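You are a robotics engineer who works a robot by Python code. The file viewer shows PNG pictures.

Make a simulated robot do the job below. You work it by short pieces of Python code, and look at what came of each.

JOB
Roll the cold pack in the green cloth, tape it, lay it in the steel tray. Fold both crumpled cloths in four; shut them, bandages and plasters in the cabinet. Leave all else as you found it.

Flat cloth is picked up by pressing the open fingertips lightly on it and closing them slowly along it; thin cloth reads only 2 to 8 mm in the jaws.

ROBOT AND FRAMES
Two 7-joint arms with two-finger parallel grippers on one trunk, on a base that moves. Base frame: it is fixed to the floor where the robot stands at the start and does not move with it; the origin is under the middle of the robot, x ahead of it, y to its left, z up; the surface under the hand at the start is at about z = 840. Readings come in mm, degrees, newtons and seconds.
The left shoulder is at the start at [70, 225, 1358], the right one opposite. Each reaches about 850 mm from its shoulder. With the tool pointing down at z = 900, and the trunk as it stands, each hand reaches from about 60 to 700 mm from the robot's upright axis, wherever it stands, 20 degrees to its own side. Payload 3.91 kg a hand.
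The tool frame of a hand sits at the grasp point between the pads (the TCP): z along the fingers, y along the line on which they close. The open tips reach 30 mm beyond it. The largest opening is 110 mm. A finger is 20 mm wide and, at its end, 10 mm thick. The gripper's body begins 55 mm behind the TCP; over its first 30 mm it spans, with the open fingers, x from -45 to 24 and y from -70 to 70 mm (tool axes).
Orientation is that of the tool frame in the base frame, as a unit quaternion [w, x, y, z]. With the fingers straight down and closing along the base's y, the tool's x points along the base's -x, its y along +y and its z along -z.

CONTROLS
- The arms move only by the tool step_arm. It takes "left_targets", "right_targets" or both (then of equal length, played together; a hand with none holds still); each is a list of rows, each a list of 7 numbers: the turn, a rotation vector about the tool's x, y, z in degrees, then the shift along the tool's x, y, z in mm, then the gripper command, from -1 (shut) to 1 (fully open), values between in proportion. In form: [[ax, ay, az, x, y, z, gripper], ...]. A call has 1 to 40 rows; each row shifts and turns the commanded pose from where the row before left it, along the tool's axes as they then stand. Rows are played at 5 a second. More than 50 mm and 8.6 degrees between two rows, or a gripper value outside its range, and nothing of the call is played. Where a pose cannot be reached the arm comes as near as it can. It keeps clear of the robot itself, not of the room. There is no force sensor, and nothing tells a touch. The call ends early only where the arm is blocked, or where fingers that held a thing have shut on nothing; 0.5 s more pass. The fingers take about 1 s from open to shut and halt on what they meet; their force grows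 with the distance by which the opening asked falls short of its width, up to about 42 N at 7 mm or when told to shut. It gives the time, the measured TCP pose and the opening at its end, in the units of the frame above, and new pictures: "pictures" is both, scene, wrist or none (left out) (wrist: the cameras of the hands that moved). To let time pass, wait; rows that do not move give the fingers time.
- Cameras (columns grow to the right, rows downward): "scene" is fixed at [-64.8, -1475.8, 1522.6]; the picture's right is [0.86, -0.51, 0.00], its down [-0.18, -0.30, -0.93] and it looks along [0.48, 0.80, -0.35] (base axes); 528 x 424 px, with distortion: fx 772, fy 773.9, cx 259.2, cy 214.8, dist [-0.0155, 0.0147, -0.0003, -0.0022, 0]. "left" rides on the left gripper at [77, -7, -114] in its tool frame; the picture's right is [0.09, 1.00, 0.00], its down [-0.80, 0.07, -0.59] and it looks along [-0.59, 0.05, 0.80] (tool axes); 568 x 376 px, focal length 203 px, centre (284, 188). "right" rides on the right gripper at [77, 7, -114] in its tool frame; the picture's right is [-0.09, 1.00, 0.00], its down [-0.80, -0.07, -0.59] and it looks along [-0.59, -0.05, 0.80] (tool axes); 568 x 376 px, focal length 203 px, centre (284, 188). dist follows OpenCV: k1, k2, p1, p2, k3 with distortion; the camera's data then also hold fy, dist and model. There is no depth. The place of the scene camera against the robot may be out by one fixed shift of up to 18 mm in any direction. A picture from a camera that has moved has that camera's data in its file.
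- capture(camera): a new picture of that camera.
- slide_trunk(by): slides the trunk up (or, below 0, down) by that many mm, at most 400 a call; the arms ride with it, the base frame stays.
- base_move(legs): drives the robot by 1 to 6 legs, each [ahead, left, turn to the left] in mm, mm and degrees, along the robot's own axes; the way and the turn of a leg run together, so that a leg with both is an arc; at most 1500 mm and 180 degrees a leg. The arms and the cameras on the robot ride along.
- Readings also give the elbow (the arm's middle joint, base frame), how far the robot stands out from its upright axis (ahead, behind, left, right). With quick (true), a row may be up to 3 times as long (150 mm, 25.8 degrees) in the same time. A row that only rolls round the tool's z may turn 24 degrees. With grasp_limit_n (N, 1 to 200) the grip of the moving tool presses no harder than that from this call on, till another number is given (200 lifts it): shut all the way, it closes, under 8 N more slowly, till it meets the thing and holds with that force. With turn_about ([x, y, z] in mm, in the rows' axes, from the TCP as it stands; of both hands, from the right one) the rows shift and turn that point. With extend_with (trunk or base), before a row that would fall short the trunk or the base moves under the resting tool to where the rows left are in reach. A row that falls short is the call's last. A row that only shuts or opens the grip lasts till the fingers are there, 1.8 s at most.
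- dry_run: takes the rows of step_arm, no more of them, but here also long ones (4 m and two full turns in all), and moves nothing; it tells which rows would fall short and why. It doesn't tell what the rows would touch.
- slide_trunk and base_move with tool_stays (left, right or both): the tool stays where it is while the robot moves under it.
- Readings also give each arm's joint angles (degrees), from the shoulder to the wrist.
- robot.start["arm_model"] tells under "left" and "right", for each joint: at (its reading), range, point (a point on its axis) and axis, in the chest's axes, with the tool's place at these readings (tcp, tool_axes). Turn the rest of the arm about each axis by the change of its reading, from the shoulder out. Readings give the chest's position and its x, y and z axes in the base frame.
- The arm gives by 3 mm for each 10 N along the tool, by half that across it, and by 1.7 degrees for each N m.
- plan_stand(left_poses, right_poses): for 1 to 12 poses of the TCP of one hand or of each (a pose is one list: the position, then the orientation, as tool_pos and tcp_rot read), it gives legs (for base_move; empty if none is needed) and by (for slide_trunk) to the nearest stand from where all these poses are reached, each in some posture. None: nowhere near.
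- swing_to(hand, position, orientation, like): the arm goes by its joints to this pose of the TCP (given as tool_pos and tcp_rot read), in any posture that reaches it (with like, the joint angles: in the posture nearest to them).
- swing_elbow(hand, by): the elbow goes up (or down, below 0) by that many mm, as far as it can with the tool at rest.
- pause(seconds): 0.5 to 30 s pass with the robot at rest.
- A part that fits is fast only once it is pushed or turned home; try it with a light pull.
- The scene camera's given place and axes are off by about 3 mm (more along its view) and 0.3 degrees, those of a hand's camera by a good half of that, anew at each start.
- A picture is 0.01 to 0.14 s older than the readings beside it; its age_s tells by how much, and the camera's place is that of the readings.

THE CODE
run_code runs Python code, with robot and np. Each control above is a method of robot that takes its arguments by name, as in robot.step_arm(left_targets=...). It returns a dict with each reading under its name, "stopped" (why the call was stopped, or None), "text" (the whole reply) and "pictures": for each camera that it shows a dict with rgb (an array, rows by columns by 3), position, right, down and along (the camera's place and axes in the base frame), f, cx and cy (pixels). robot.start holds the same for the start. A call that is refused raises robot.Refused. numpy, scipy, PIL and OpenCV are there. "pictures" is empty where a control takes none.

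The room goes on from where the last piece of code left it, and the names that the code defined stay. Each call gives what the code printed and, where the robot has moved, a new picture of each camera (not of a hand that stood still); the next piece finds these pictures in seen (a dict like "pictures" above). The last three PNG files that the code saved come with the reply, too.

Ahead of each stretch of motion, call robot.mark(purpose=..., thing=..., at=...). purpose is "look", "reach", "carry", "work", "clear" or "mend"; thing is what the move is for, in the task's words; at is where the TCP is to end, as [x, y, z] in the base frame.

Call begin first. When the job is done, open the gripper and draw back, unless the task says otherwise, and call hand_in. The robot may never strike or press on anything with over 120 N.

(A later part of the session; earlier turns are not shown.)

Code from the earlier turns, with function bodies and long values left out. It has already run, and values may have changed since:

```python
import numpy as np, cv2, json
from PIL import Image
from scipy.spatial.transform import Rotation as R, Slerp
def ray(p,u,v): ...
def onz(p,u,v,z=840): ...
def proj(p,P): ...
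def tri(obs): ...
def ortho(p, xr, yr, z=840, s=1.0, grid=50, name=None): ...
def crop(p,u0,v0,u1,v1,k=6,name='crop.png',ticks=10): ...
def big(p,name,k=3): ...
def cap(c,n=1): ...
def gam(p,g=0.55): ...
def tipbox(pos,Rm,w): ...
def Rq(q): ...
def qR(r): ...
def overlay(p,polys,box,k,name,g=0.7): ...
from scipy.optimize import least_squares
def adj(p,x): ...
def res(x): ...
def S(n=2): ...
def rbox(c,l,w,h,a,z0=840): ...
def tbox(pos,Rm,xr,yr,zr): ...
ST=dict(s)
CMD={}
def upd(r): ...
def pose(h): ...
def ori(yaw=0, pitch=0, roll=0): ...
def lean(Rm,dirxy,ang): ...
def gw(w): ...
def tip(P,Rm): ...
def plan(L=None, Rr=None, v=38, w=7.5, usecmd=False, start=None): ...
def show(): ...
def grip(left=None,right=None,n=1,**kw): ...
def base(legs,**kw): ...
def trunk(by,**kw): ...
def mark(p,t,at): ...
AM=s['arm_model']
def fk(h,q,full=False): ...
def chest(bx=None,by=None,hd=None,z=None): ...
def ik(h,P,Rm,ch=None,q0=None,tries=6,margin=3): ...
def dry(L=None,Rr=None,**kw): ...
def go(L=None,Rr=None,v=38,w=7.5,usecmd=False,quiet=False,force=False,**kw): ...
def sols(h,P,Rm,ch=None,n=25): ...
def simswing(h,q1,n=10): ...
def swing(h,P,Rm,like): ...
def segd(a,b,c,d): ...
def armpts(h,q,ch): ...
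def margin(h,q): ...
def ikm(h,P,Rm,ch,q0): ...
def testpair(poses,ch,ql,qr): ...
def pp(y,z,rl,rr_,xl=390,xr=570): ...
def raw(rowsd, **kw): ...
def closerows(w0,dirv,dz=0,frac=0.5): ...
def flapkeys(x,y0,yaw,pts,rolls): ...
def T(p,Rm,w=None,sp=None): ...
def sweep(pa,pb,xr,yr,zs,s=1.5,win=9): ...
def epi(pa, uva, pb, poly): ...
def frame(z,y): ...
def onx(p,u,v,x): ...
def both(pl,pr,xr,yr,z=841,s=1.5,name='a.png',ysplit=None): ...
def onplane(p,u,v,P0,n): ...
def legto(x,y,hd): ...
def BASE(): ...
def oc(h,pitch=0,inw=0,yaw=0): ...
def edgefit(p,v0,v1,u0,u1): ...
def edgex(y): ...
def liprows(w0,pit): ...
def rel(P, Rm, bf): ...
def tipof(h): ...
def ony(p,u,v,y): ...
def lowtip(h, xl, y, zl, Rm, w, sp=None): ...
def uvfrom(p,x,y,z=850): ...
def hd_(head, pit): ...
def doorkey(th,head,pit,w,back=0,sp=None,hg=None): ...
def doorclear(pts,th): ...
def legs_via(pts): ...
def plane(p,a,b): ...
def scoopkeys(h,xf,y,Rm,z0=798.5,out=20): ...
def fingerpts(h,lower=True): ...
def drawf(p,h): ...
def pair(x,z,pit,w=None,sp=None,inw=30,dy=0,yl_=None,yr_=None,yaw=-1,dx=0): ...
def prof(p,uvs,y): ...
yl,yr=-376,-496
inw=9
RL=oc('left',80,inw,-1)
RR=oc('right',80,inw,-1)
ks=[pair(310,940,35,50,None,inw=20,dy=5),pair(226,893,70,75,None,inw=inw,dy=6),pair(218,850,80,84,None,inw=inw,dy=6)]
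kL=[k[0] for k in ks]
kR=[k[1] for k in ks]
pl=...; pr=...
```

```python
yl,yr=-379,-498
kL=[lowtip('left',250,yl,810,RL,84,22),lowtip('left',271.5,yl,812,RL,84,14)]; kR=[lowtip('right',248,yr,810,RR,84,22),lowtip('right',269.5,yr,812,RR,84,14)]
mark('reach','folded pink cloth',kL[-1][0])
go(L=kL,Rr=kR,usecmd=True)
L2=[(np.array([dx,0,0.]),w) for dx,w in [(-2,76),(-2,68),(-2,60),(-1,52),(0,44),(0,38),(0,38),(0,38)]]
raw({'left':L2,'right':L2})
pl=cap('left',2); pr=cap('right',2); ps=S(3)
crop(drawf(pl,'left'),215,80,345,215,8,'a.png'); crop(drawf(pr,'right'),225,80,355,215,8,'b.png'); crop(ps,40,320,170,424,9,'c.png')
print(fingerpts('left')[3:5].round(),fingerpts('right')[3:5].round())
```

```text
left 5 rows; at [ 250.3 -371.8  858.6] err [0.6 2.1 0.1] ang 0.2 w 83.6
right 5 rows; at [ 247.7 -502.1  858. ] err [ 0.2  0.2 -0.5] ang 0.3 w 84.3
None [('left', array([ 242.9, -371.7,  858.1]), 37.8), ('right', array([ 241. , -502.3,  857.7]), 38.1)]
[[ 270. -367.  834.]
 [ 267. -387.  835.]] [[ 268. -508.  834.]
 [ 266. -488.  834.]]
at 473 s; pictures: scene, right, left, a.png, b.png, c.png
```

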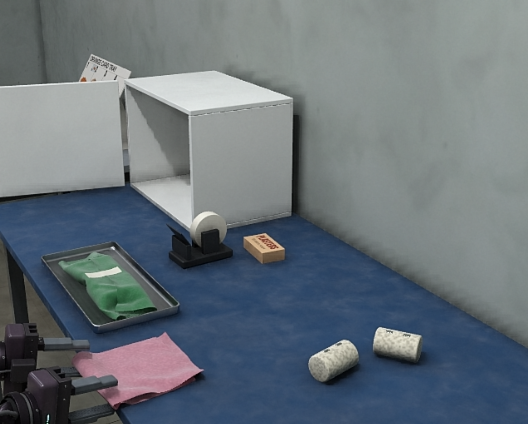

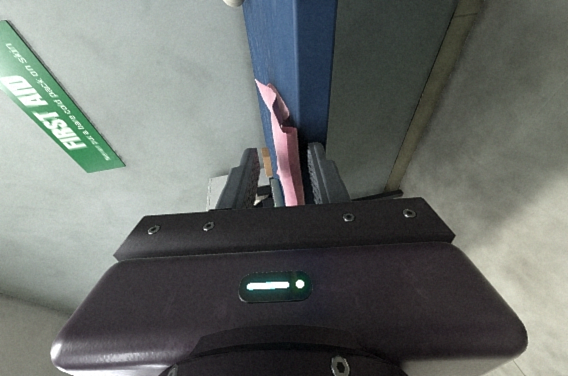

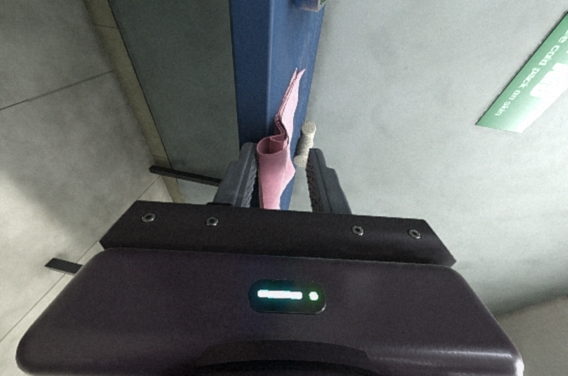

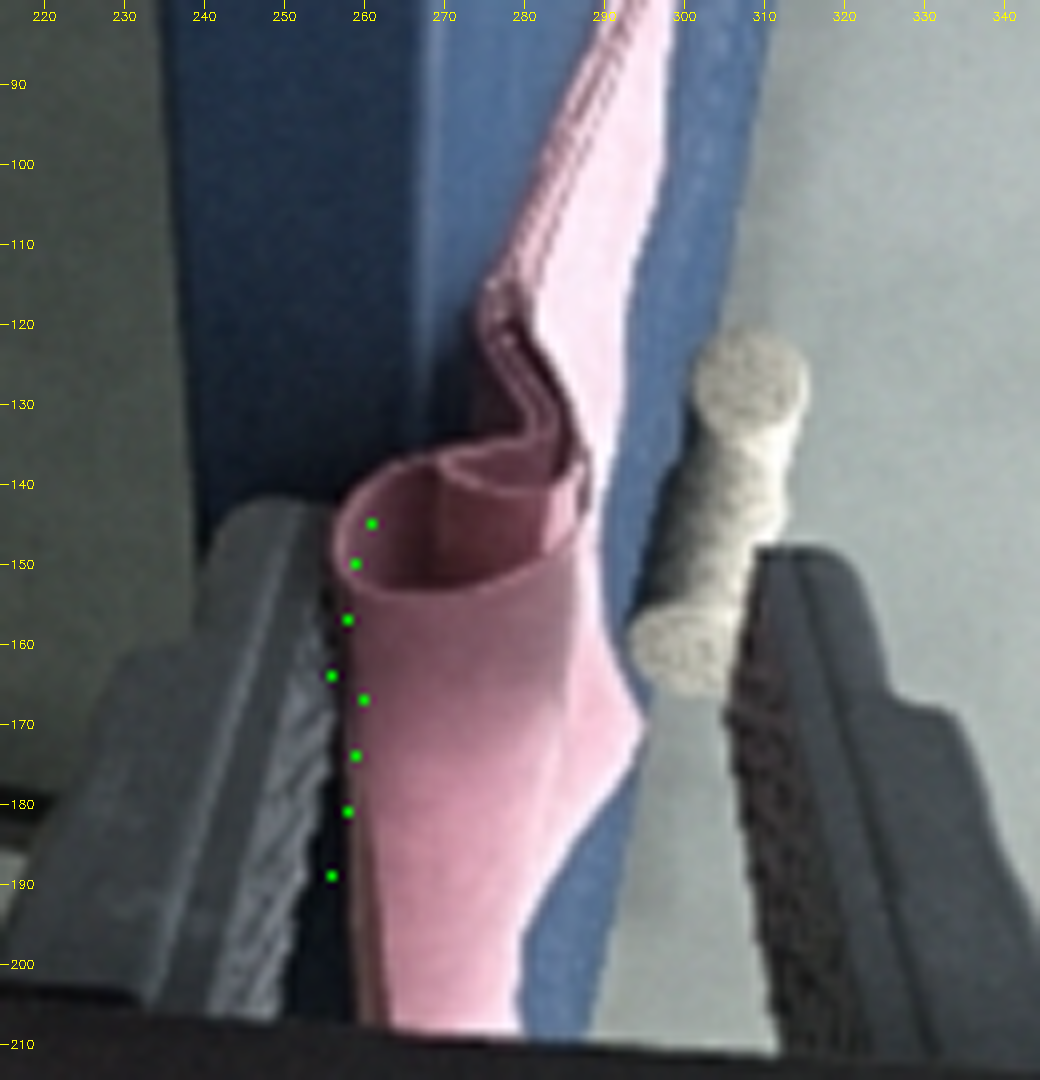

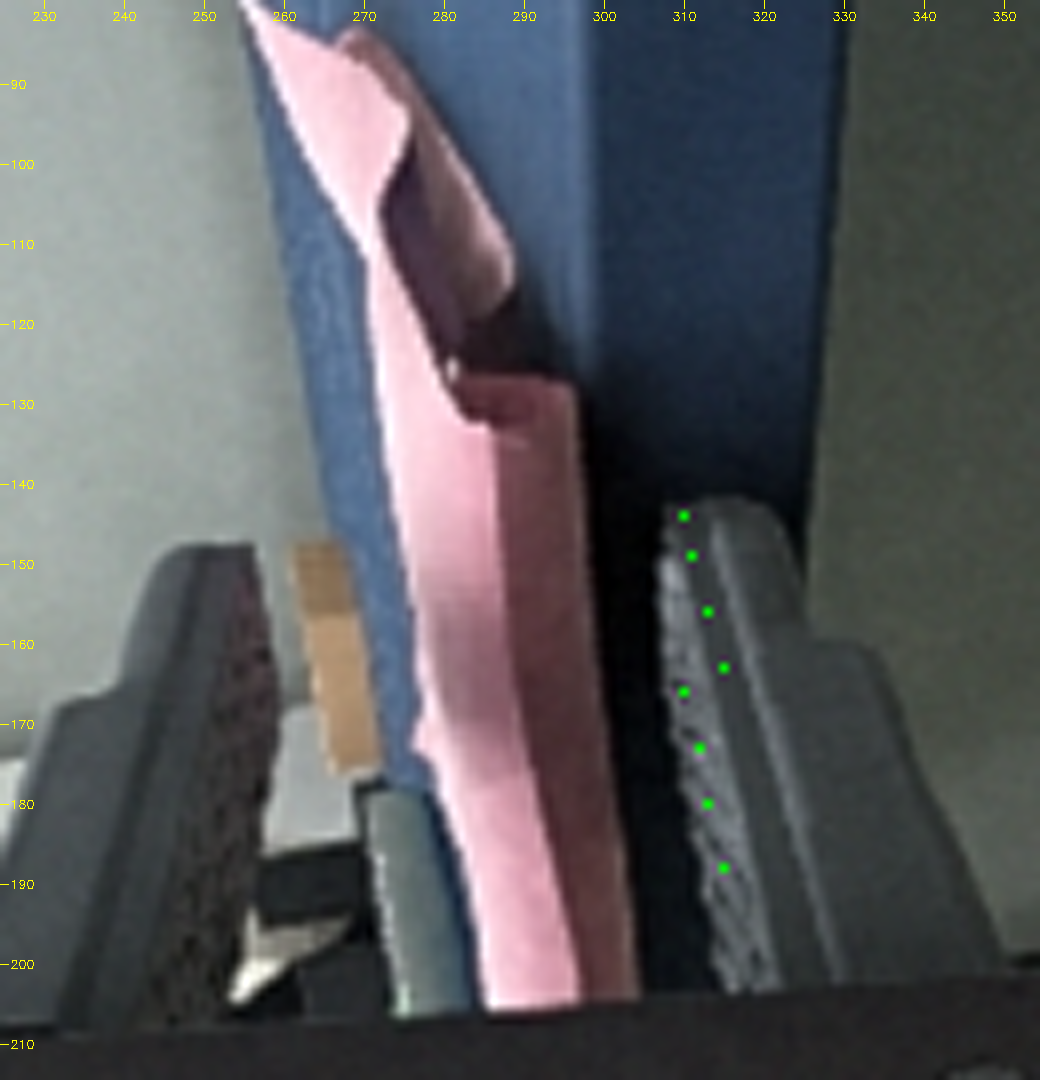

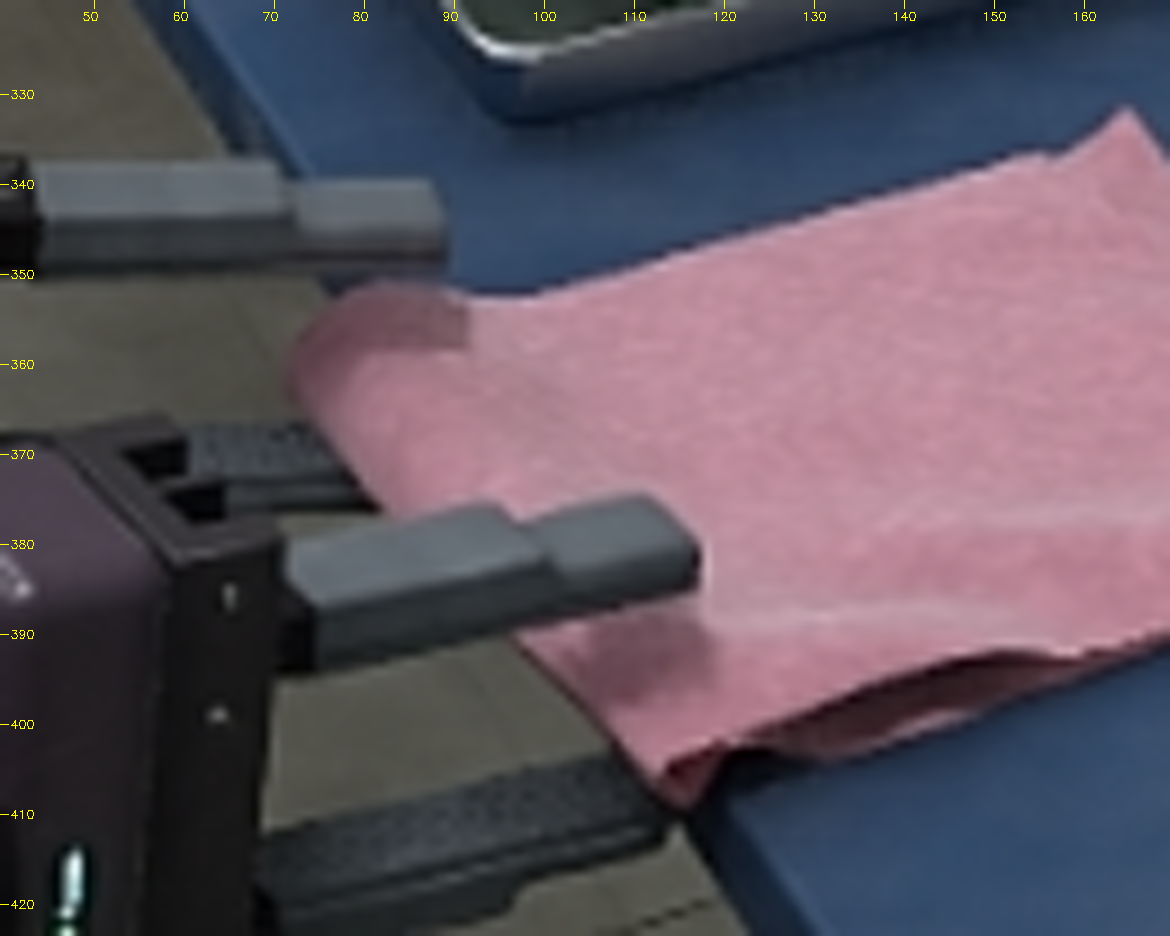

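```python
print(tri([(pr,296.5,127.5),(ps,115.5,409)]),tri([(pr,285.5,132.5),(ps,112.3,405.5)]))
print('scene offset check', proj(ps,fingerpts('right')[3:5]), proj(ps,fingerpts('right',False)[3:5]))
print([ony(pr,*uv,-523).round(1)[[0,2]].tolist() for uv in [(296.5,127.5),(285.5,132.5),(281,126)]])
print([ony(ps,*uv,-523).round(1)[[0,2]].tolist() for uv in [(115.5,409),(112.3,405.5),(121,402.5),(131,403.5)]])
crop(drawf(ps,'right'),90,375,150,424,18,'c.png')
```

```text
(array([ 260.9, -527.3,  844.8]), [array([ 0., -0.]), array([0., 0.])]) (array([ 256.2, -527.8,  853.2]), [array([ 0.1, -0.2]), array([-0. , -0.1])])
scene offset check [[116.  407.5]
 [109.6 401.4]] [[118.3 385.2]
 [111.9 379.4]]
[[268.8, 843.2], [264.5, 852.0], [274.8, 853.3]]
[[262.3, 841.7], [257.8, 849.6], [271.8, 849.9], [287.4, 842.5]]
at 473 s; pictures: c.png
```

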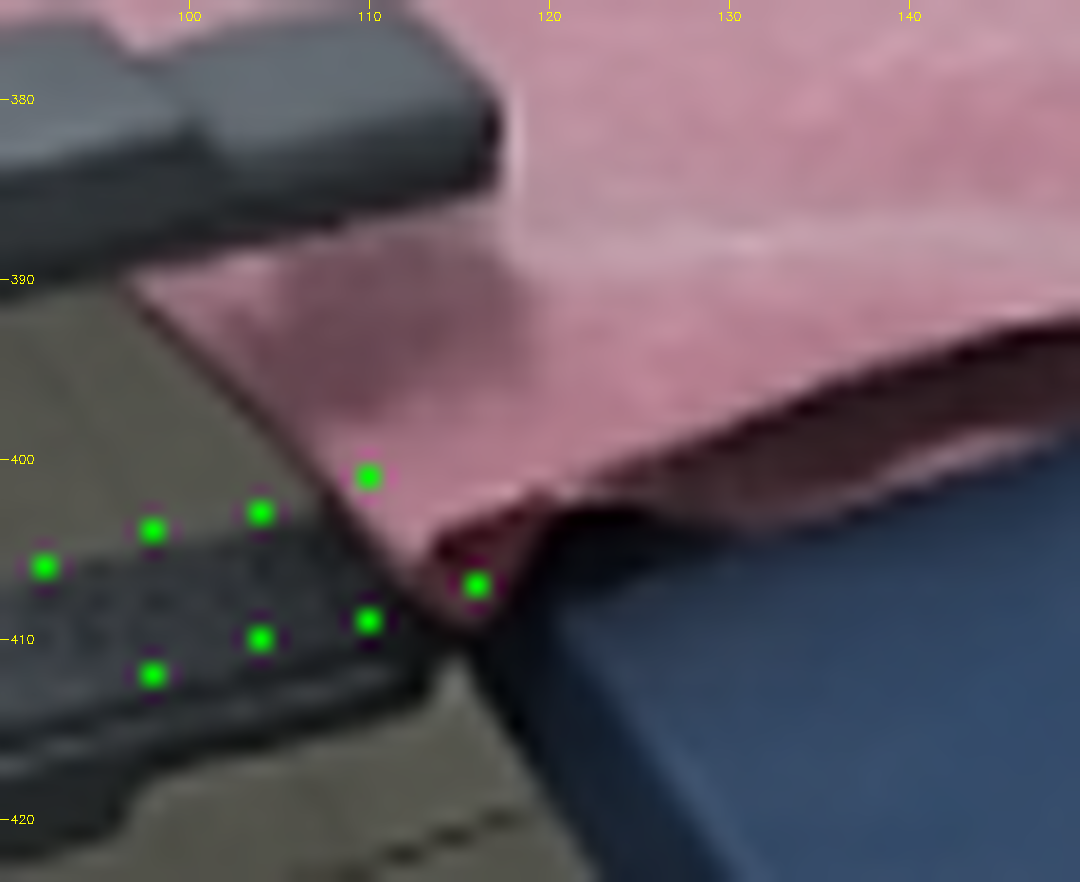

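```python
print([ony(pl,*uv,-351).round(1)[[0,2]].tolist() for uv in [(269+3,137),(280+3,141),(268+3,154),(256+3,148)]])
C1=[(np.array([0,0,-0.6]),w) for w in (31,24,17,10,0)]+[(np.zeros(3),0)]*3
C2=[(np.array([0.3,0,-0.6]),w) for w in (31,24,17,10,0)]+[(np.zeros(3),0)]*3
raw({'left':C1,'right':C2},grasp_limit_n=28)
pl=cap('left',2); pr=cap('right',2); ps=S(3)
crop(pl,215,80,345,215,8,'a.png'); crop(pr,225,80,355,215,8,'b.png'); crop(ps,40,320,220,424,7,'c.png')
print(tipof('left'),tipof('right'))
```

```text
[[258.5, 844.9], [256.3, 852.8], [240.5, 848.6], [244.1, 840.1]]
None [('left', array([ 242.6, -372.1,  855. ]), 3.1), ('right', array([ 242.7, -502.7,  855.3]), 3.1)]
[ 271.7 -377.3  849.8] [ 272.  -498.5  850.1]
at 481 s; pictures: scene, right, left, a.png, b.png, c.png
```

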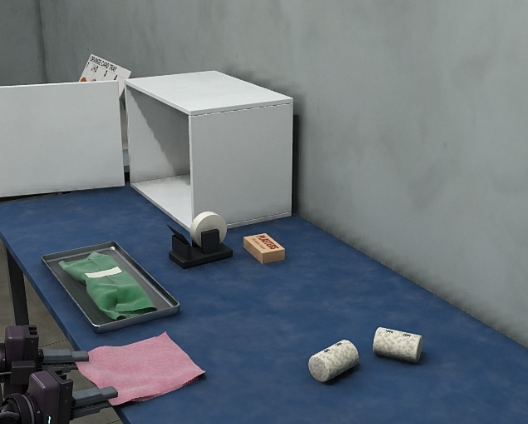

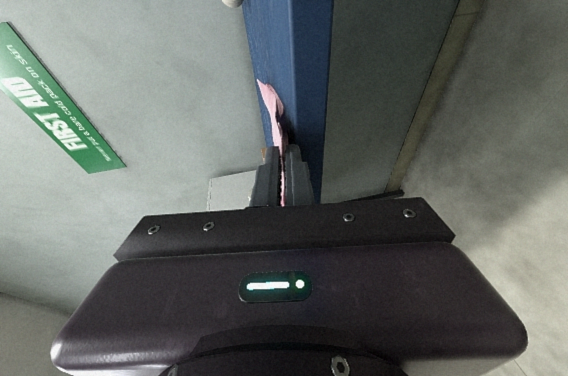

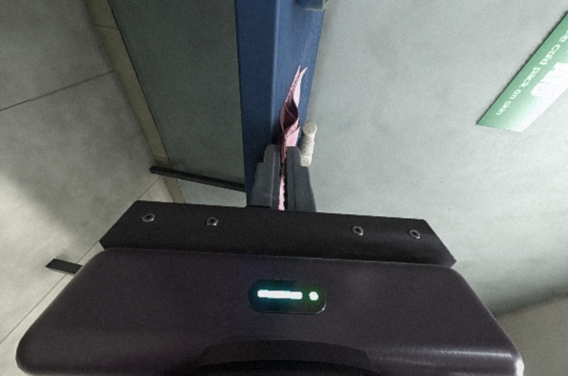

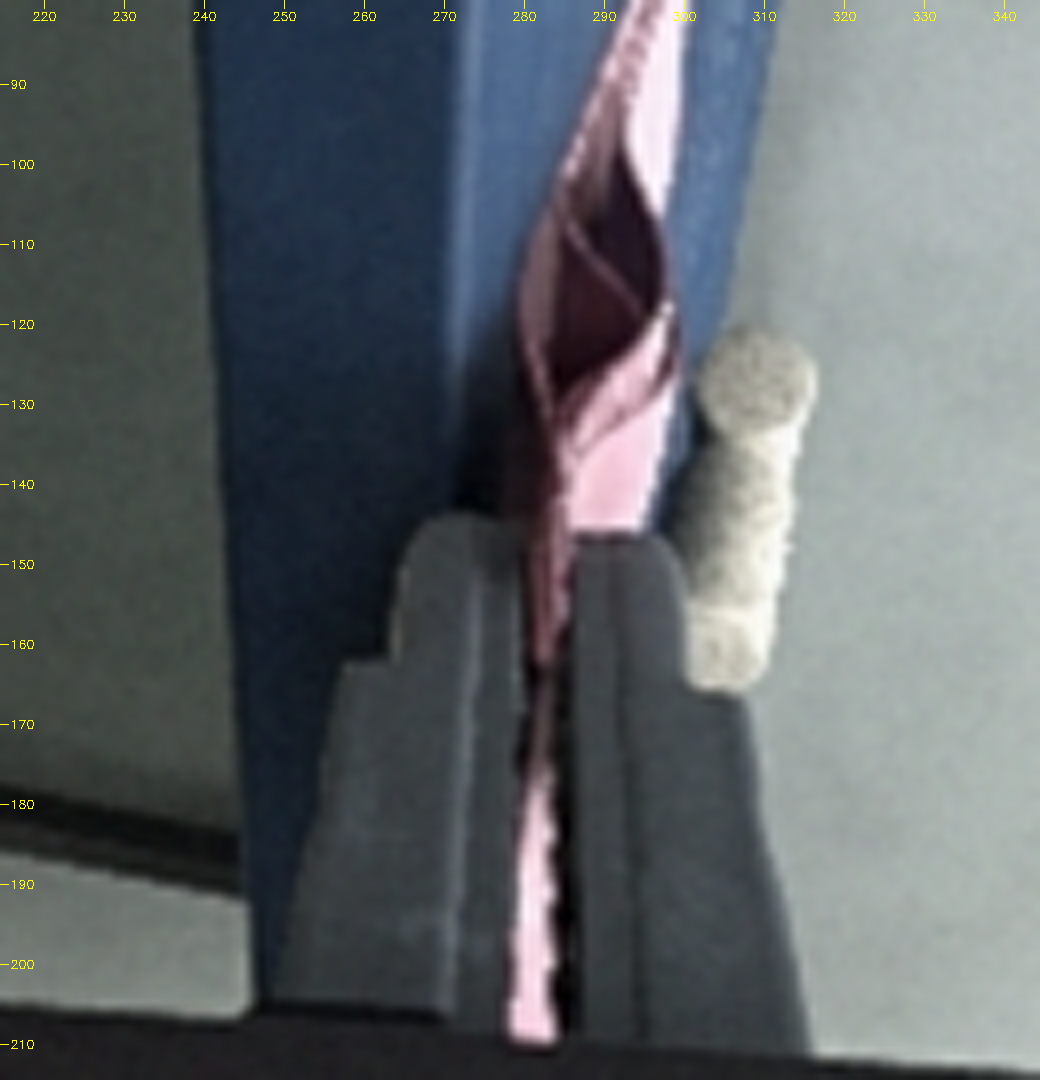

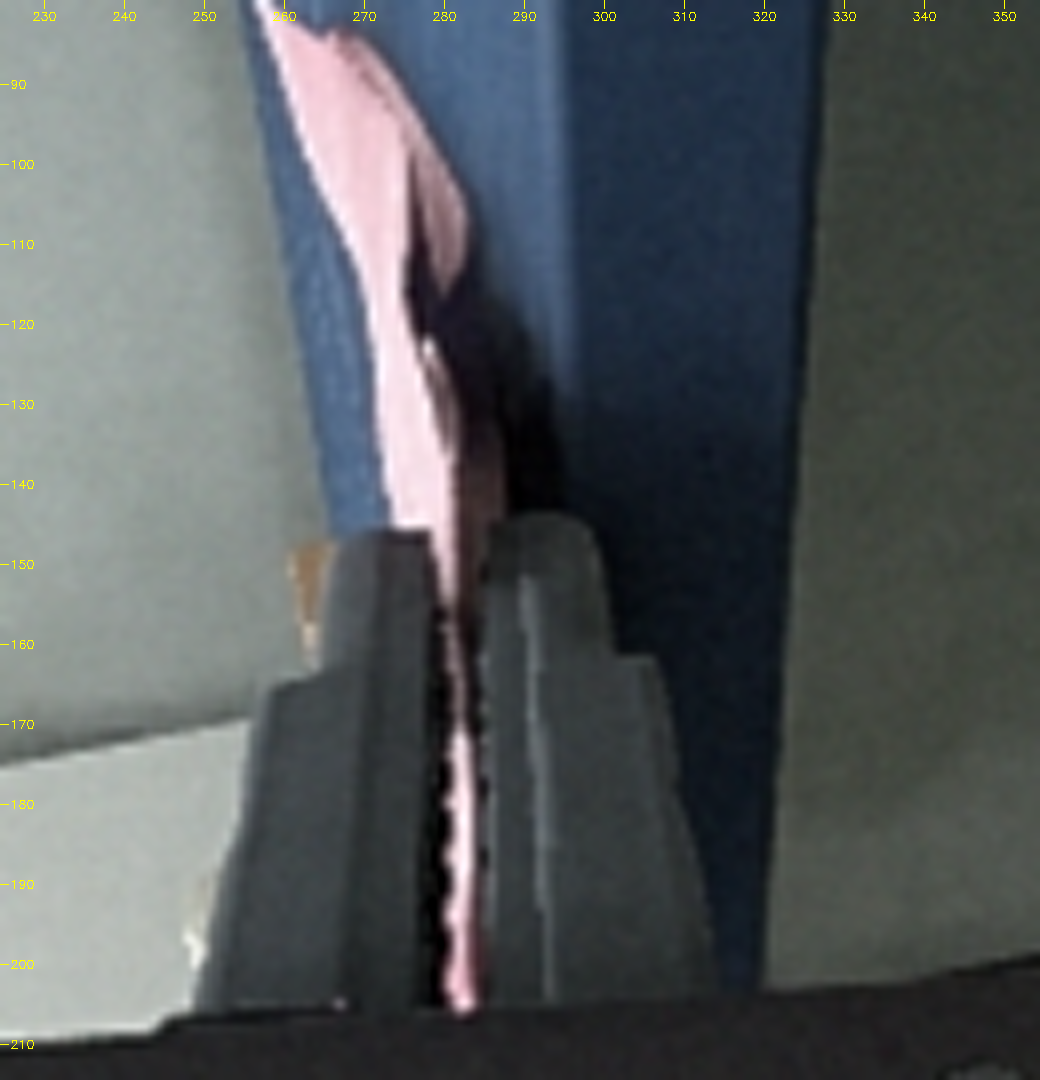

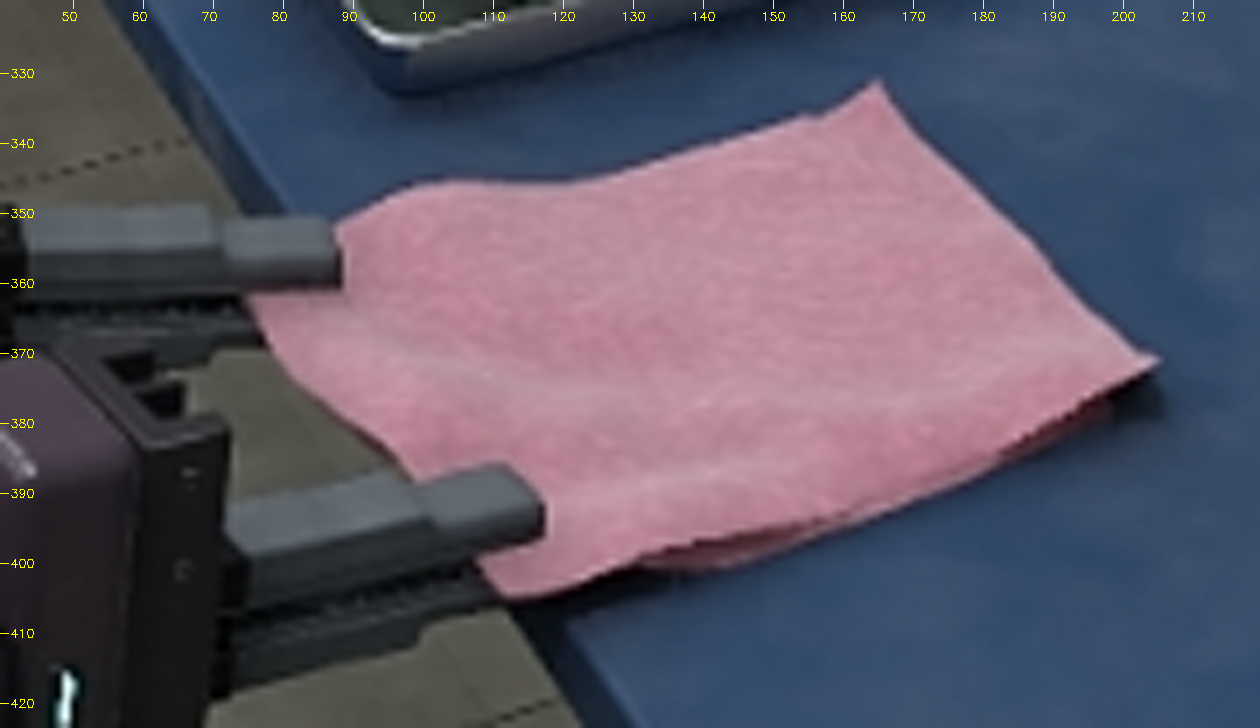

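```python
def ike(h,P,Rm,ch,q0,ez):
    c,A=ch; Pl=A.T@(np.array(P,float)-c); Rl=A.T@Rm.as_matrix(); lo,hi=np.array(AM[h]['range']).T; q0=np.clip(np.array(q0,float),lo+1.1,hi-1.1)
    def f(q):
        p,a,pts=fk(h,q,True)
        return np.r_[p-Pl,R.from_matrix(a@Rl.T).as_rotvec()*200,(q-q0)*0.001,(q[2]-ez)*0.05]
    o=least_squares(f,q0,bounds=(lo+1,hi-1),max_nfev=60); return np.linalg.norm(o.fun[:6]),o.x
def dclear(pts,th=104):
    u=np.array([-np.sin(np.radians(th+1.2)),-np.cos(np.radians(th+1.2))]); H=np.array([672,450.]); best=1e9
    for a,b in zip(pts[:-1],pts[1:]):
        for t in np.linspace(0,1,20):
            P=a+(b-a)*t; s=np.clip((P[:2]-H)@u,0,415); Q=np.r_[H+u*s,min(P[2],1137)]
            best=min(best,np.linalg.norm(P-Q))
    return round(best)
for bf in [(130,170,0,1358),(170,90,0,1358),(170,90,12,1358),(200,60,20,1358),(200,0,25,1358),(200,60,20,1290)]:
    ch=chest(*bf); print(bf)
    for (x,z,pit) in [(865,1005,82),(712,866,50)]:
        A=oc('left',pit,9,-1); B=oc('right',pit,9,-1); o=[]
        for ez in (-60,-80,-100,-120):
            e,q=ike('left',tip([x,310,z],A),A,ch,[40,20,ez,70,20,-10,-30],ez); a=armpts('left',q,ch); o.append((round(e),int(a[1][2]),dclear(a)))
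        e,q=ike('right',tip([x,190,z],B),B,ch,[40,20,-100,70,20,-10,-30],-100); b=armpts('right',q,ch)
        print('   ',x,o,'R',round(e),q.round(),b[1].round())
```

```text
(130, 170, 0, 1358)
    865 [(0, 1135, 14), (0, 1170, 13), (0, 1207, 19), (0, 1246, 27)] R 0 [  55.    8. -100.   54.   37.  -36.  -17.] [ 443.  -80. 1183.]
    712 [(0, 1136, 0), (0, 1173, 1), (0, 1210, 6), (0, 1249, 22)] R 0 [  51.   19. -100.   78.    6.  -51.    5.] [ 423. -136. 1173.]
(170, 90, 0, 1358)
    865 [(0, 1158, 36), (0, 1192, 35), (0, 1224, 38), (0, 1256, 42)] R 0 [  51.   -3. -100.   50.   43.  -40.  -24.] [ 471. -104. 1169.]
    712 [(0, 1179, 28), (0, 1208, 29), (0, 1234, 33), (0, 1261, 39)] R 0 [  46.    8. -100.   74.   12.  -58.    0.] [ 456. -158. 1150.]
(170, 90, 12, 1358)
    865 [(0, 1134, 70), (0, 1169, 53), (0, 1205, 51), (0, 1243, 54)] R 0 [  51.   14. -100.   64.   52.  -48.  -27.] [ 522. -122. 1172.]
    712 [(0, 1138, 44), (0, 1174, 32), (0, 1211, 36), (0, 1249, 45)] R 0 [  47.   21. -100.   84.   16.  -64.    3.] [ 507. -163. 1160.]
(200, 60, 20, 1358)
    865 [(0, 1129, 100), (0, 1164, 75), (0, 1201, 68), (0, 1239, 67)] R 0 [  48.   19. -100.   71.   65.  -53.  -37.] [ 573. -129. 1164.]
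    712 [(0, 1131, 81), (0, 1168, 54), (0, 1206, 52), (0, 1246, 57)] R 0 [  42.   24. -100.   88.   32.  -70.   -6.] [ 555. -163. 1148.]
(200, 0, 25, 1358)
    865 [(0, 1141, 104), (0, 1172, 104), (0, 1205, 104), (0, 1237, 100)] R 0 [  49.   14. -100.   64.   65.  -58.  -36.] [ 585. -131. 1165.]
    712 [(0, 1139, 119), (0, 1176, 107), (0, 1213, 96), (0, 1251, 95)] R 0 [  46.   20. -100.   83.   18.  -74.   10.] [ 582. -164. 1157.]
(200, 60, 20, 1290)
    865 [(0, 1081, 74), (0, 1125, 42), (0, 1171, 37), (0, 1218, 47)] R 0 [  55.   23. -100.   83.   68.  -60.  -45.] [ 595. -144. 1126.]
    712 [(0, 1090, 56), (0, 1133, 21), (0, 1175, 25), (0, 1221, 39)] R 0 [ 51.  29. -99. 101.  12. -79.  10.] [ 585. -180. 1119.]
at 481 s; pictures: none, as the robot has not moved
```

```python
def cclear(pts):
    E=[([672,40,840],[672,40,1133]),([672,40,1133],[680,458,1133]),([680,458,840],[680,458,1133])]
    return round(min(segd(a,b,np.array(c,float),np.array(d,float)) for a,b in zip(pts[1:3],pts[2:4]) for c,d in E))
for bf in [(200,0,25,1358),(170,0,20,1358),(150,20,18,1358),(170,-20,15,1358),(170,0,10,1358),(140,30,20,1320),(150,0,20,1300)]:
    ch=chest(*bf); print(bf)
    for (x,z,pit) in [(865,1005,82),(712,866,50)]:
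        A=oc('left',pit,9,-1); B=oc('right',pit,9,-1); o=[];o2=[]
        for ez in (-60,-90,-120):
            e,q=ike('left',tip([x,310,z],A),A,ch,[40,20,ez,70,20,-10,-30],ez); a=armpts('left',q,ch); o.append((round(e),round(q[3]),dclear(a),cclear(a)))
            e,q=ike('right',tip([x,190,z],B),B,ch,[40,20,ez,70,20,-10,-30],ez); b=armpts('right',q,ch); o2.append((round(e),round(q[3]),cclear(b)))
        print('   ',x,o,'R',o2,q.round())
```

```text
(200, 0, 25, 1358)
    865 [(0, 61, 104, 102), (0, 59, 104, 102), (0, 57, 100, 102)] R [(0, 65, 101), (0, 63, 80), (0, 68, 41)] [  63.   15. -120.   68.   53.  -73.  -11.]
    712 [(0, 81, 119, 174), (0, 81, 100, 174), (0, 81, 95, 174)] R [(0, 76, 174), (0, 80, 152), (0, 83, 100)] [  53.   19. -104.   83.   -4.  -75.   34.]
(170, 0, 20, 1358)
    865 [(0, 57, 104, 102), (0, 56, 104, 102), (0, 53, 100, 102)] R [(0, 54, 101), (0, 54, 89), (0, 61, 50)] [  66.    9. -120.   61.   32.  -68.    7.]
    712 [(0, 79, 119, 174), (0, 79, 100, 174), (0, 79, 97, 174)] R [(0, 70, 174), (0, 74, 153), (0, 72, 106)] [  67.    5. -117.   72.  -36.  -62.   73.]
(150, 20, 18, 1358)
    865 [(0, 55, 104, 102), (0, 53, 104, 102), (0, 50, 98, 102)] R [(0, 52, 101), (0, 52, 93), (0, 58, 58)] [  67.    9. -120.   58.   29.  -64.   10.]
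    712 [(0, 78, 117, 174), (0, 78, 91, 174), (0, 78, 91, 174)] R [(0, 70, 174), (0, 74, 154), (0, 73, 117)] [  64.   10. -113.   73.  -24.  -62.   56.]
(170, -20, 15, 1358)
    865 [(0, 62, 104, 102), (0, 60, 104, 102), (0, 58, 99, 102)] R [(0, 39, 101), (0, 41, 97), (0, 50, 59)] [  66.   -2. -120.   50.   22.  -64.   14.]
    712 [(0, 82, 121, 174), (0, 82, 105, 174), (0, 82, 101, 174)] R [(0, 60, 174), (0, 65, 158), (0, 64, 119)] [  62.   -2. -112.   64.  -28.  -61.   57.]
(170, 0, 10, 1358)
    865 [(0, 69, 104, 102), (0, 67, 98, 102), (0, 65, 90, 102)] R [(0, 38, 101), (0, 39, 101), (0, 47, 65)] [  64.   -6. -120.   47.   24.  -61.   12.]
    712 [(0, 87, 99, 174), (0, 87, 87, 174), (0, 87, 87, 174)] R [(0, 60, 174), (0, 64, 165), (0, 64, 126)] [  62.   -4. -114.   64.  -24.  -60.   53.]
(140, 30, 20, 1320)
    865 [(0, 57, 104, 102), (0, 56, 104, 102), (0, 54, 95, 102)] R [(0, 63, 101), (0, 63, 85), (0, 69, 52)] [  73.   16. -120.   69.   25.  -67.   11.]
    712 [(0, 81, 108, 174), (0, 81, 77, 174), (0, 81, 83, 174)] R [(0, 80, 174), (0, 84, 140), (0, 81, 111)] [  71.   14. -114.   81.  -38.  -62.   70.]
(150, 0, 20, 1300)
    865 [(0, 62, 104, 102), (0, 61, 104, 102), (0, 60, 97, 102)] R [(0, 62, 101), (0, 63, 81), (0, 70, 46)] [  77.   13. -120.   70.   13.  -71.   22.]
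    712 [(0, 84, 113, 174), (0, 85, 87, 174), (0, 85, 91, 174)] R [(0, 78, 174), (0, 83, 130), (0, 81, 108)] [  66.   13. -103.   81.  -37.  -67.   60.]
at 481 s; pictures: none, as the robot has not moved
```

```python
for bf in [(150,5,14,1358),(130,-10,16,1358)]:
    ch=chest(*bf); print(bf)
    for (x,z,pit) in [(590,1040,70),(620,1030,75),(865,1005,82)]:
        A=oc('left',pit,9,-1); B=oc('right',pit,9,-1); o=[];o2=[]
        for ez in (-60,-90,-120):
            e,q=ike('left',tip([x,310,z],A),A,ch,[40,20,ez,70,20,-10,-30],ez); a=armpts('left',q,ch); o.append((round(e),round(q[3]),dclear(a),a[1].round().tolist()))
            e,q=ike('right',tip([x,190,z],B),B,ch,[40,20,ez,70,20,-10,-30],ez); b=armpts('right',q,ch); o2.append((round(e),round(q[3]),cclear(b)))
        print('   ',x,o,'R',o2,q.round())
BF=(140,0,15)
yl,yr=-379,-498
def relkey(k,bf): 
    P,Rm=rel(k[0],k[1],bf); return (P,Rm,k[2],k[3])
kw_=pair(600,1040,72,0,None,inw=9,yl_=309.5,yr_=190.5)
ks=[pair(278,900,75,0,22,inw=9),pair(310,1010,68,0,30,inw=9),tuple(relkey(k,BF) for k in kw_)]
print([k[0] for k in ks[-1]])
dry(L=[k[0] for k in ks],Rr=[k[1] for k in ks],usecmd=True)
```

```text
(150, 5, 14, 1358)
    590 [(0, 124, 135, [121.0, 524.0, 1274.0]), (0, 124, 133, [144.0, 531.0, 1294.0]), (0, 123, 132, [167.0, 535.0, 1313.0])] R [(0, 95, 290), (0, 92, 290), (0, 102, 206)] [  72.    3. -120.  102.   13. -103.   22.]
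    620 [(0, 116, 124, [134.0, 512.0, 1237.0]), (0, 116, 117, [167.0, 524.0, 1266.0]), (0, 115, 115, [202.0, 529.0, 1293.0])] R [(0, 89, 269), (0, 85, 269), (0, 97, 193)] [  72.    2. -120.   97.   -3. -101.   37.]
    865 [(0, 59, 104, [315.0, 400.0, 1155.0]), (0, 57, 104, [344.0, 420.0, 1199.0]), (0, 55, 97, [378.0, 416.0, 1243.0])] R [(0, 41, 101), (0, 42, 99), (0, 50, 65)] [  66.   -0. -120.   50.   22.  -61.   14.]
(130, -10, 16, 1358)
    590 [(0, 119, 143, [99.0, 505.0, 1259.0]), (0, 119, 140, [124.0, 515.0, 1286.0]), (0, 119, 139, [151.0, 520.0, 1313.0])] R [(0, 91, 290), (0, 93, 217), (0, 99, 215)] [  72.    4. -120.   99.   20. -101.   16.]
    620 [(0, 111, 136, [115.0, 492.0, 1225.0]), (0, 111, 127, [148.0, 508.0, 1260.0]), (0, 110, 125, [185.0, 513.0, 1294.0])] R [(0, 85, 269), (0, 82, 269), (0, 94, 202)] [  73.    3. -120.   94.    2.  -99.   33.]
    865 [(0, 48, 104, [314.0, 367.0, 1162.0]), (0, 46, 104, [336.0, 382.0, 1198.0]), (0, 42, 104, [363.0, 377.0, 1233.0])] R [(0, 31, 101), (0, 35, 100), (0, 44, 70)] [  66.   -2. -120.   44.   16.  -59.   20.]
[array([ 354.1, -237.5, 1049.2]), array([ 316.2, -360.2, 1049.2])]
12 rows: right hand would fall short: row 12 (row 12: the arm would meet the robot's body; short by 9.0 mm and 1.0 degrees; another posture of the arm reaches the last pose; with extend_with the robot looks for a place from which the rows are in reach)
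at 481 s; pictures: scene
```

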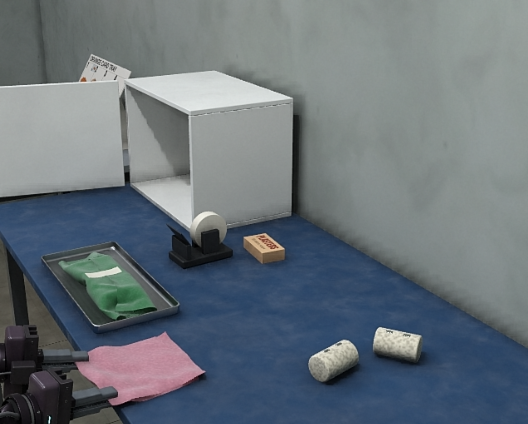

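```python
BF=(50,0,15)
kw_=pair(590,1035,76,0,None,inw=9,yl_=309.5,yr_=190.5)
ks=[pair(280,900,76,0,22,inw=9),pair(325,1005,74,0,30,inw=9),tuple(relkey(k,BF) for k in kw_)]
print([k[0] for k in ks[-1]])
deep=[tuple(relkey(k,(145,0,15)) for k in pair(x,z,p,0,None,inw=9,yl_=309.5,yr_=190.5)) for x,z,p in [(865,1005,82),(790,945,70),(712,866,50)]]
dry(L=[k[0] for k in ks+deep],Rr=[k[1] for k in ks+deep],usecmd=True)
```

```text
[array([ 430.4, -259.6, 1042.2]), array([ 392.5, -382.3, 1042.2])]
23 rows: every row is in reach
at 481 s; pictures: scene
```

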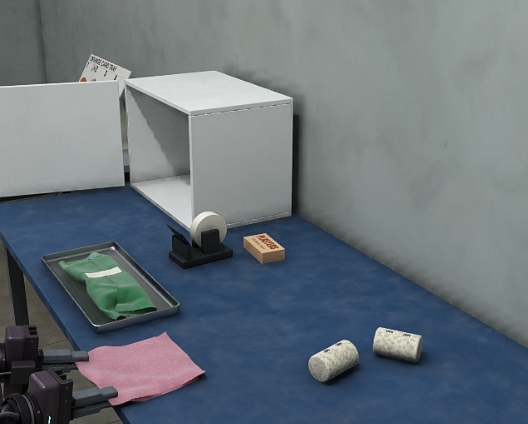

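```python
kw_=pair(590,1068,76,0,None,inw=9,yl_=309.5,yr_=190.5)
ks=[pair(280,900,76,0,22,inw=9),pair(322,1030,74,0,30,inw=9),tuple(relkey(k,BF) for k in kw_)]
if dry(L=[k[0] for k in ks+deep],Rr=[k[1] for k in ks+deep],usecmd=True):
    mark('carry','folded pink cloth',ks[-1][0][0])
    go(L=[k[0] for k in ks],Rr=[k[1] for k in ks],usecmd=True,v=28); show()
    pl=cap('left',2); pr=cap('right',2); ps=S(3)
    Image.fromarray(cv2.resize(pl['rgb'],None,fx=2.2,fy=2.2,interpolation=cv2.INTER_CUBIC)).save('a.png')
    Image.fromarray(cv2.resize(pr['rgb'],None,fx=2.2,fy=2.2,interpolation=cv2.INTER_CUBIC)).save('b.png')
    crop(ps,80,140,280,360,5,'c.png')
```

```text
24 rows: every row is in reach
left 15 rows; at [ 431.1 -257.4 1074.2] err [ 0.7  2.2 -1. ] ang 0.3 w 3.1
right 15 rows; at [ 393.2 -380.7 1074.4] err [ 0.7  1.6 -0.8] ang 0.3 w 3.1
left [ 431.1 -257.4 1074.2] z [0.87, -0.43, -0.24] y [0.24, -0.07, 0.97] w 3.1 q [32.0, 63.0, -66.0, 110.0, 16.0, -16.0, -28.0] el [18.0, 61.0, 1233.0]
right [ 393.2 -380.7 1074.4] z [0.96, -0.14, -0.24] y [-0.23, 0.07, -0.97] w 3.1 q [17.0, -6.0, -65.0, 86.0, 74.0, -29.0, -93.0] el [12.0, -600.0, 1078.0]
base [-149.4, -418.9, -1.2] chest [-145.5, -416.5, 1358.9] t 485.2
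at 485 s; pictures: scene, right, left, a.png, b.png, c.png
```

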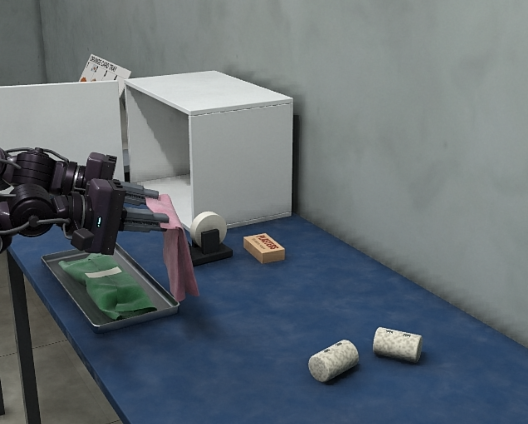

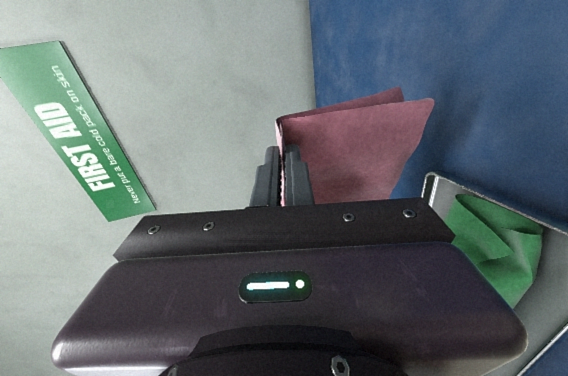

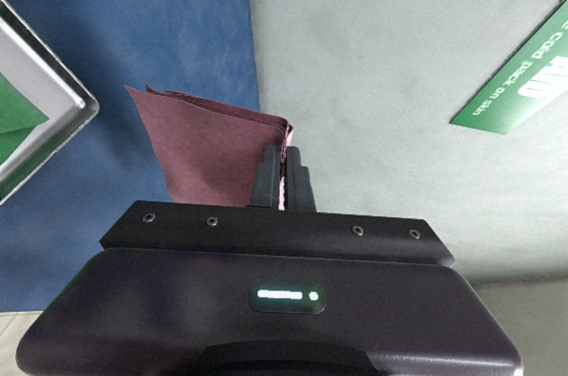

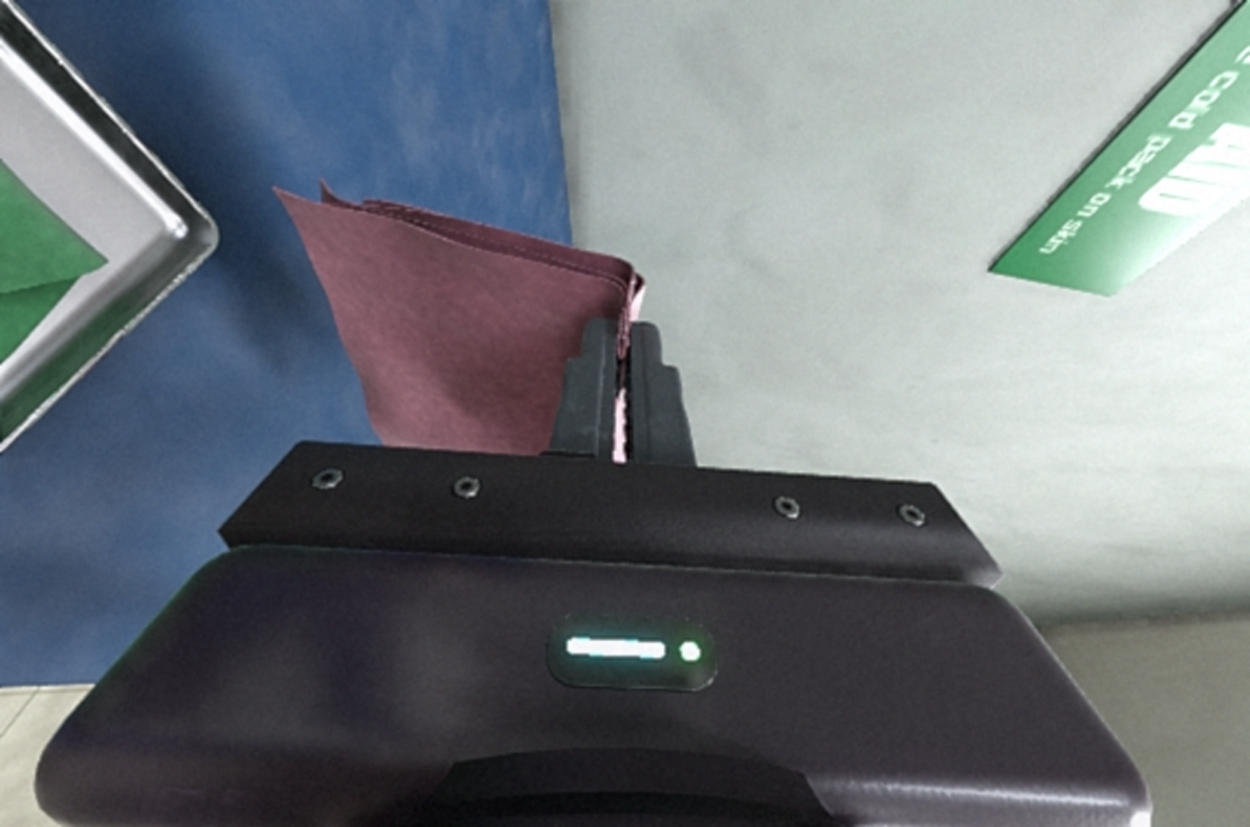

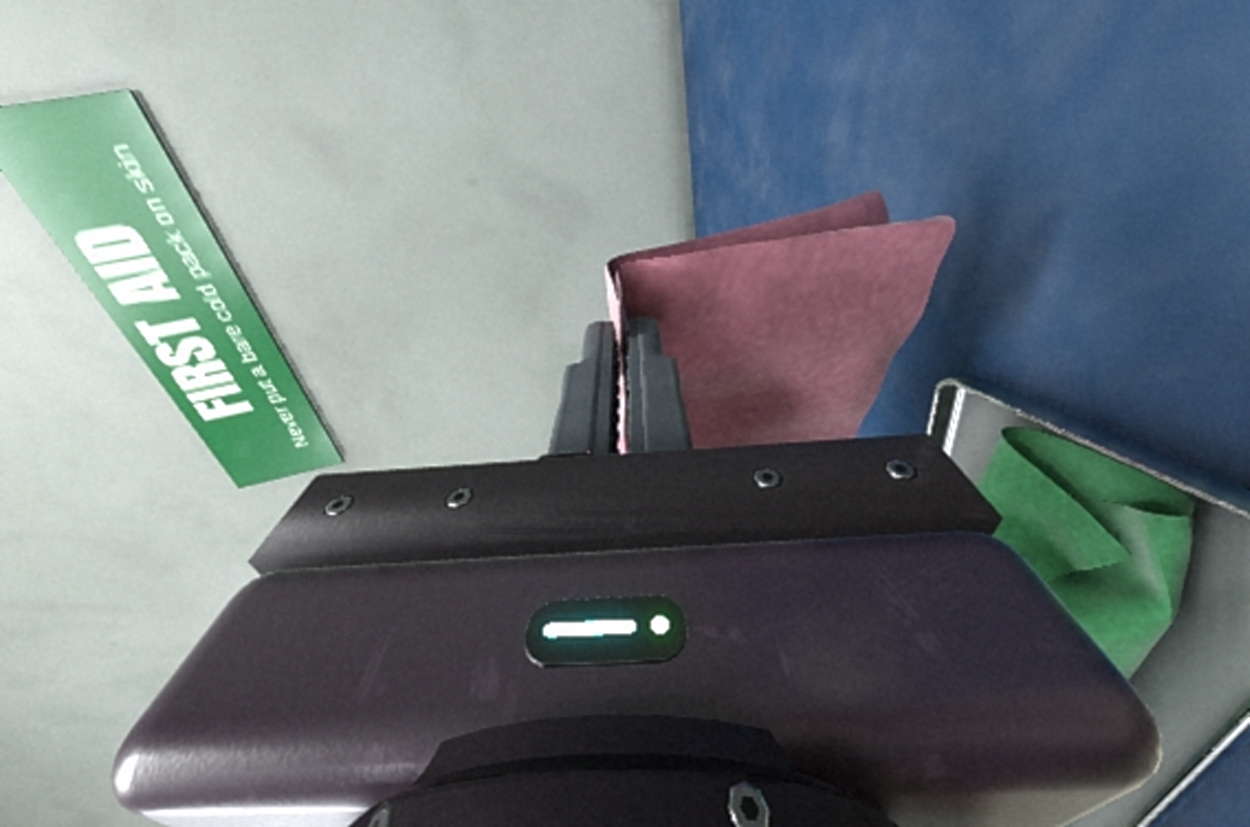

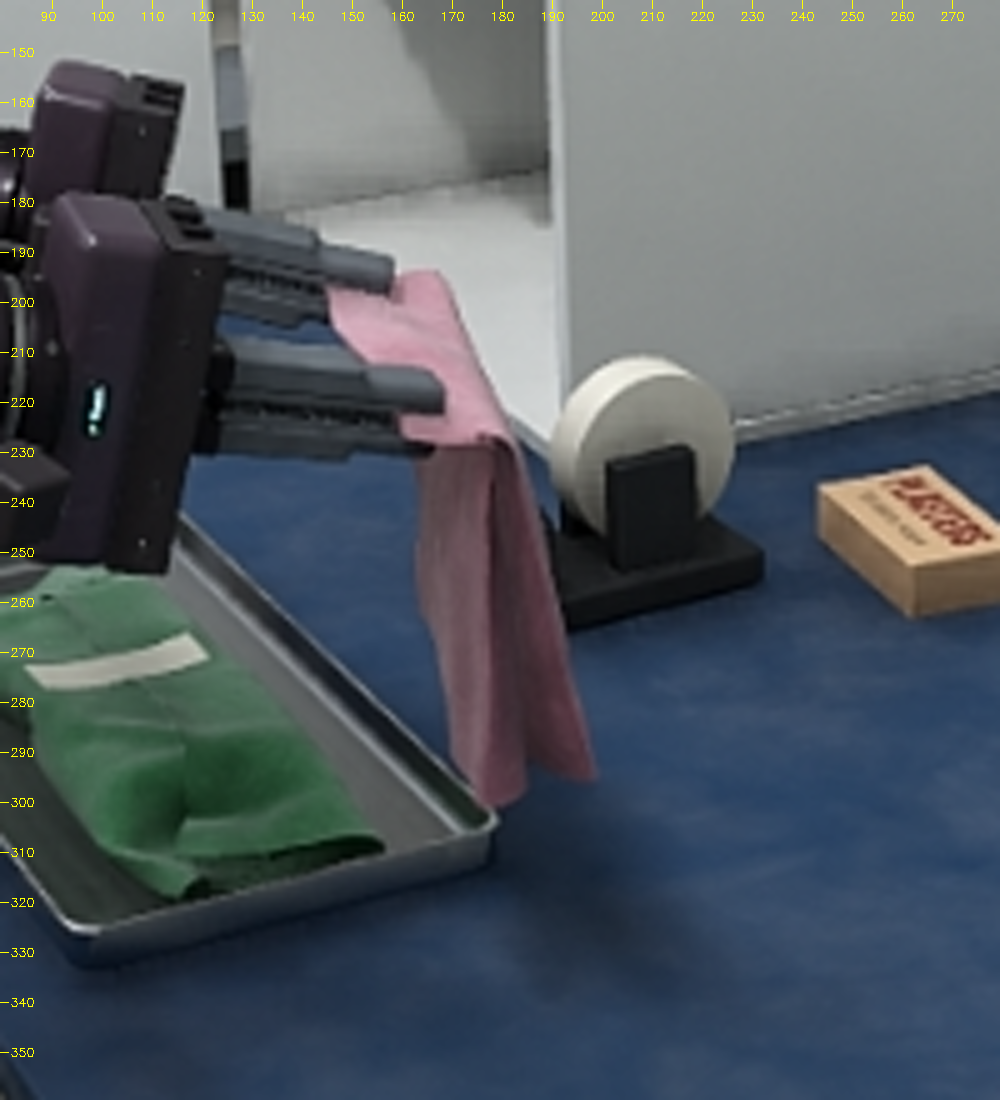

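```python
print(tri([(pr,433,99),(ps,179,300.5)]),tri([(pr,400,87.5),(ps,198.5,295)]))
print(tri([(pl,125,85),(ps,163,258)]))
print(tipof('left'),tipof('right'))
lg=[legto(10,-10,15)]; print(lg)
# where the cloth's right edge and the left elbow pass
bx,by,h0=BASE(); P0=np.array([tipof('right')+[45,-35,-140],tipof('left')+[45,20,-140],ST['left_elbow']])
for t in np.linspace(0,1,9):
    th=np.radians(lg[0][2]*t+1e-6); M=np.array([[np.sin(th),-(1-np.cos(th))],[1-np.cos(th),np.sin(th)]])/th
    d=R.from_euler('z',h0,degrees=True).apply(np.r_[M@np.array(lg[0][:2])*t,0])
    print((R.from_euler('z',th).apply(P0-[bx,by,0])+[bx,by,0]+d).round().tolist())
```

```text
(array([ 430. , -403.5,  927.9]), [array([ 1. , -0.1]), array([ 0.2, -0.3])]) (array([ 462.3, -413.8,  934.8]), [array([ 1.5, -0.3]), array([ 0.4, -0.7])])
(array([ 471.8, -243.3,  934.2]), [array([ 2.6, -0.8]), array([-0.8,  0.7])])
[ 457.1 -270.4 1067. ] [ 422.  -384.8 1067.1]
[[208.06183366358457, 388.0800652289513, 16.2]]
[[467.0, -420.0, 927.0], [502.0, -250.0, 927.0], [18.0, 61.0, 1233.0]]
[[493.0, -350.0, 927.0], [522.0, -179.0, 927.0], [27.0, 115.0, 1233.0]]
[[516.0, -278.0, 927.0], [539.0, -107.0, 927.0], [34.0, 169.0, 1233.0]]
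[[537.0, -207.0, 927.0], [554.0, -35.0, 927.0], [40.0, 224.0, 1233.0]]
[[555.0, -134.0, 927.0], [566.0, 39.0, 927.0], [43.0, 279.0, 1233.0]]
[[571.0, -61.0, 927.0], [576.0, 112.0, 927.0], [44.0, 333.0, 1233.0]]
[[584.0, 13.0, 927.0], [583.0, 186.0, 927.0], [44.0, 388.0, 1233.0]]
[[594.0, 87.0, 927.0], [587.0, 260.0, 927.0], [41.0, 443.0, 1233.0]]
[[602.0, 161.0, 927.0], [589.0, 334.0, 927.0], [37.0, 498.0, 1233.0]]
at 485 s; pictures: none, as the robot has not moved
```

```python
mark('carry','folded pink cloth',[470,290,1074])
base([legto(-60,-10,15)]); CMD['left']=pose('left'); CMD['right']=pose('right')
pl=cap('left',3); pr=cap('right',3); ps=S(3)
Image.fromarray(cv2.resize(pl['rgb'],None,fx=2.2,fy=2.2,interpolation=cv2.INTER_CUBIC)).save('a.png')
Image.fromarray(cv2.resize(pr['rgb'],None,fx=2.2,fy=2.2,interpolation=cv2.INTER_CUBIC)).save('b.png')
print(tipof('left'),tipof('right'))
```

```text
None
left [ 447.   312.9 1075.1] z [0.96, -0.17, -0.24] y [0.25, 0.0, 0.97] w 3.1 q [32.0, 63.0, -66.0, 110.0, 16.0, -16.0, -28.0] el [-40.0, 500.0, 1232.0]
right [ 446.7  183.5 1074.6] z [0.96, 0.15, -0.24] y [-0.24, -0.0, -0.97] w 3.1 q [21.0, -4.0, -70.0, 86.0, 77.0, -33.0, -90.0] el [165.0, -139.0, 1083.0]
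base [-62.6, -6.2, 15.5] chest [-58.7, -6.0, 1358.3] t 489.1
[ 475.7  307.9 1067.9] [ 475.5  188.  1067.3]
at 490 s; pictures: scene, right, left, a.png, b.png
```

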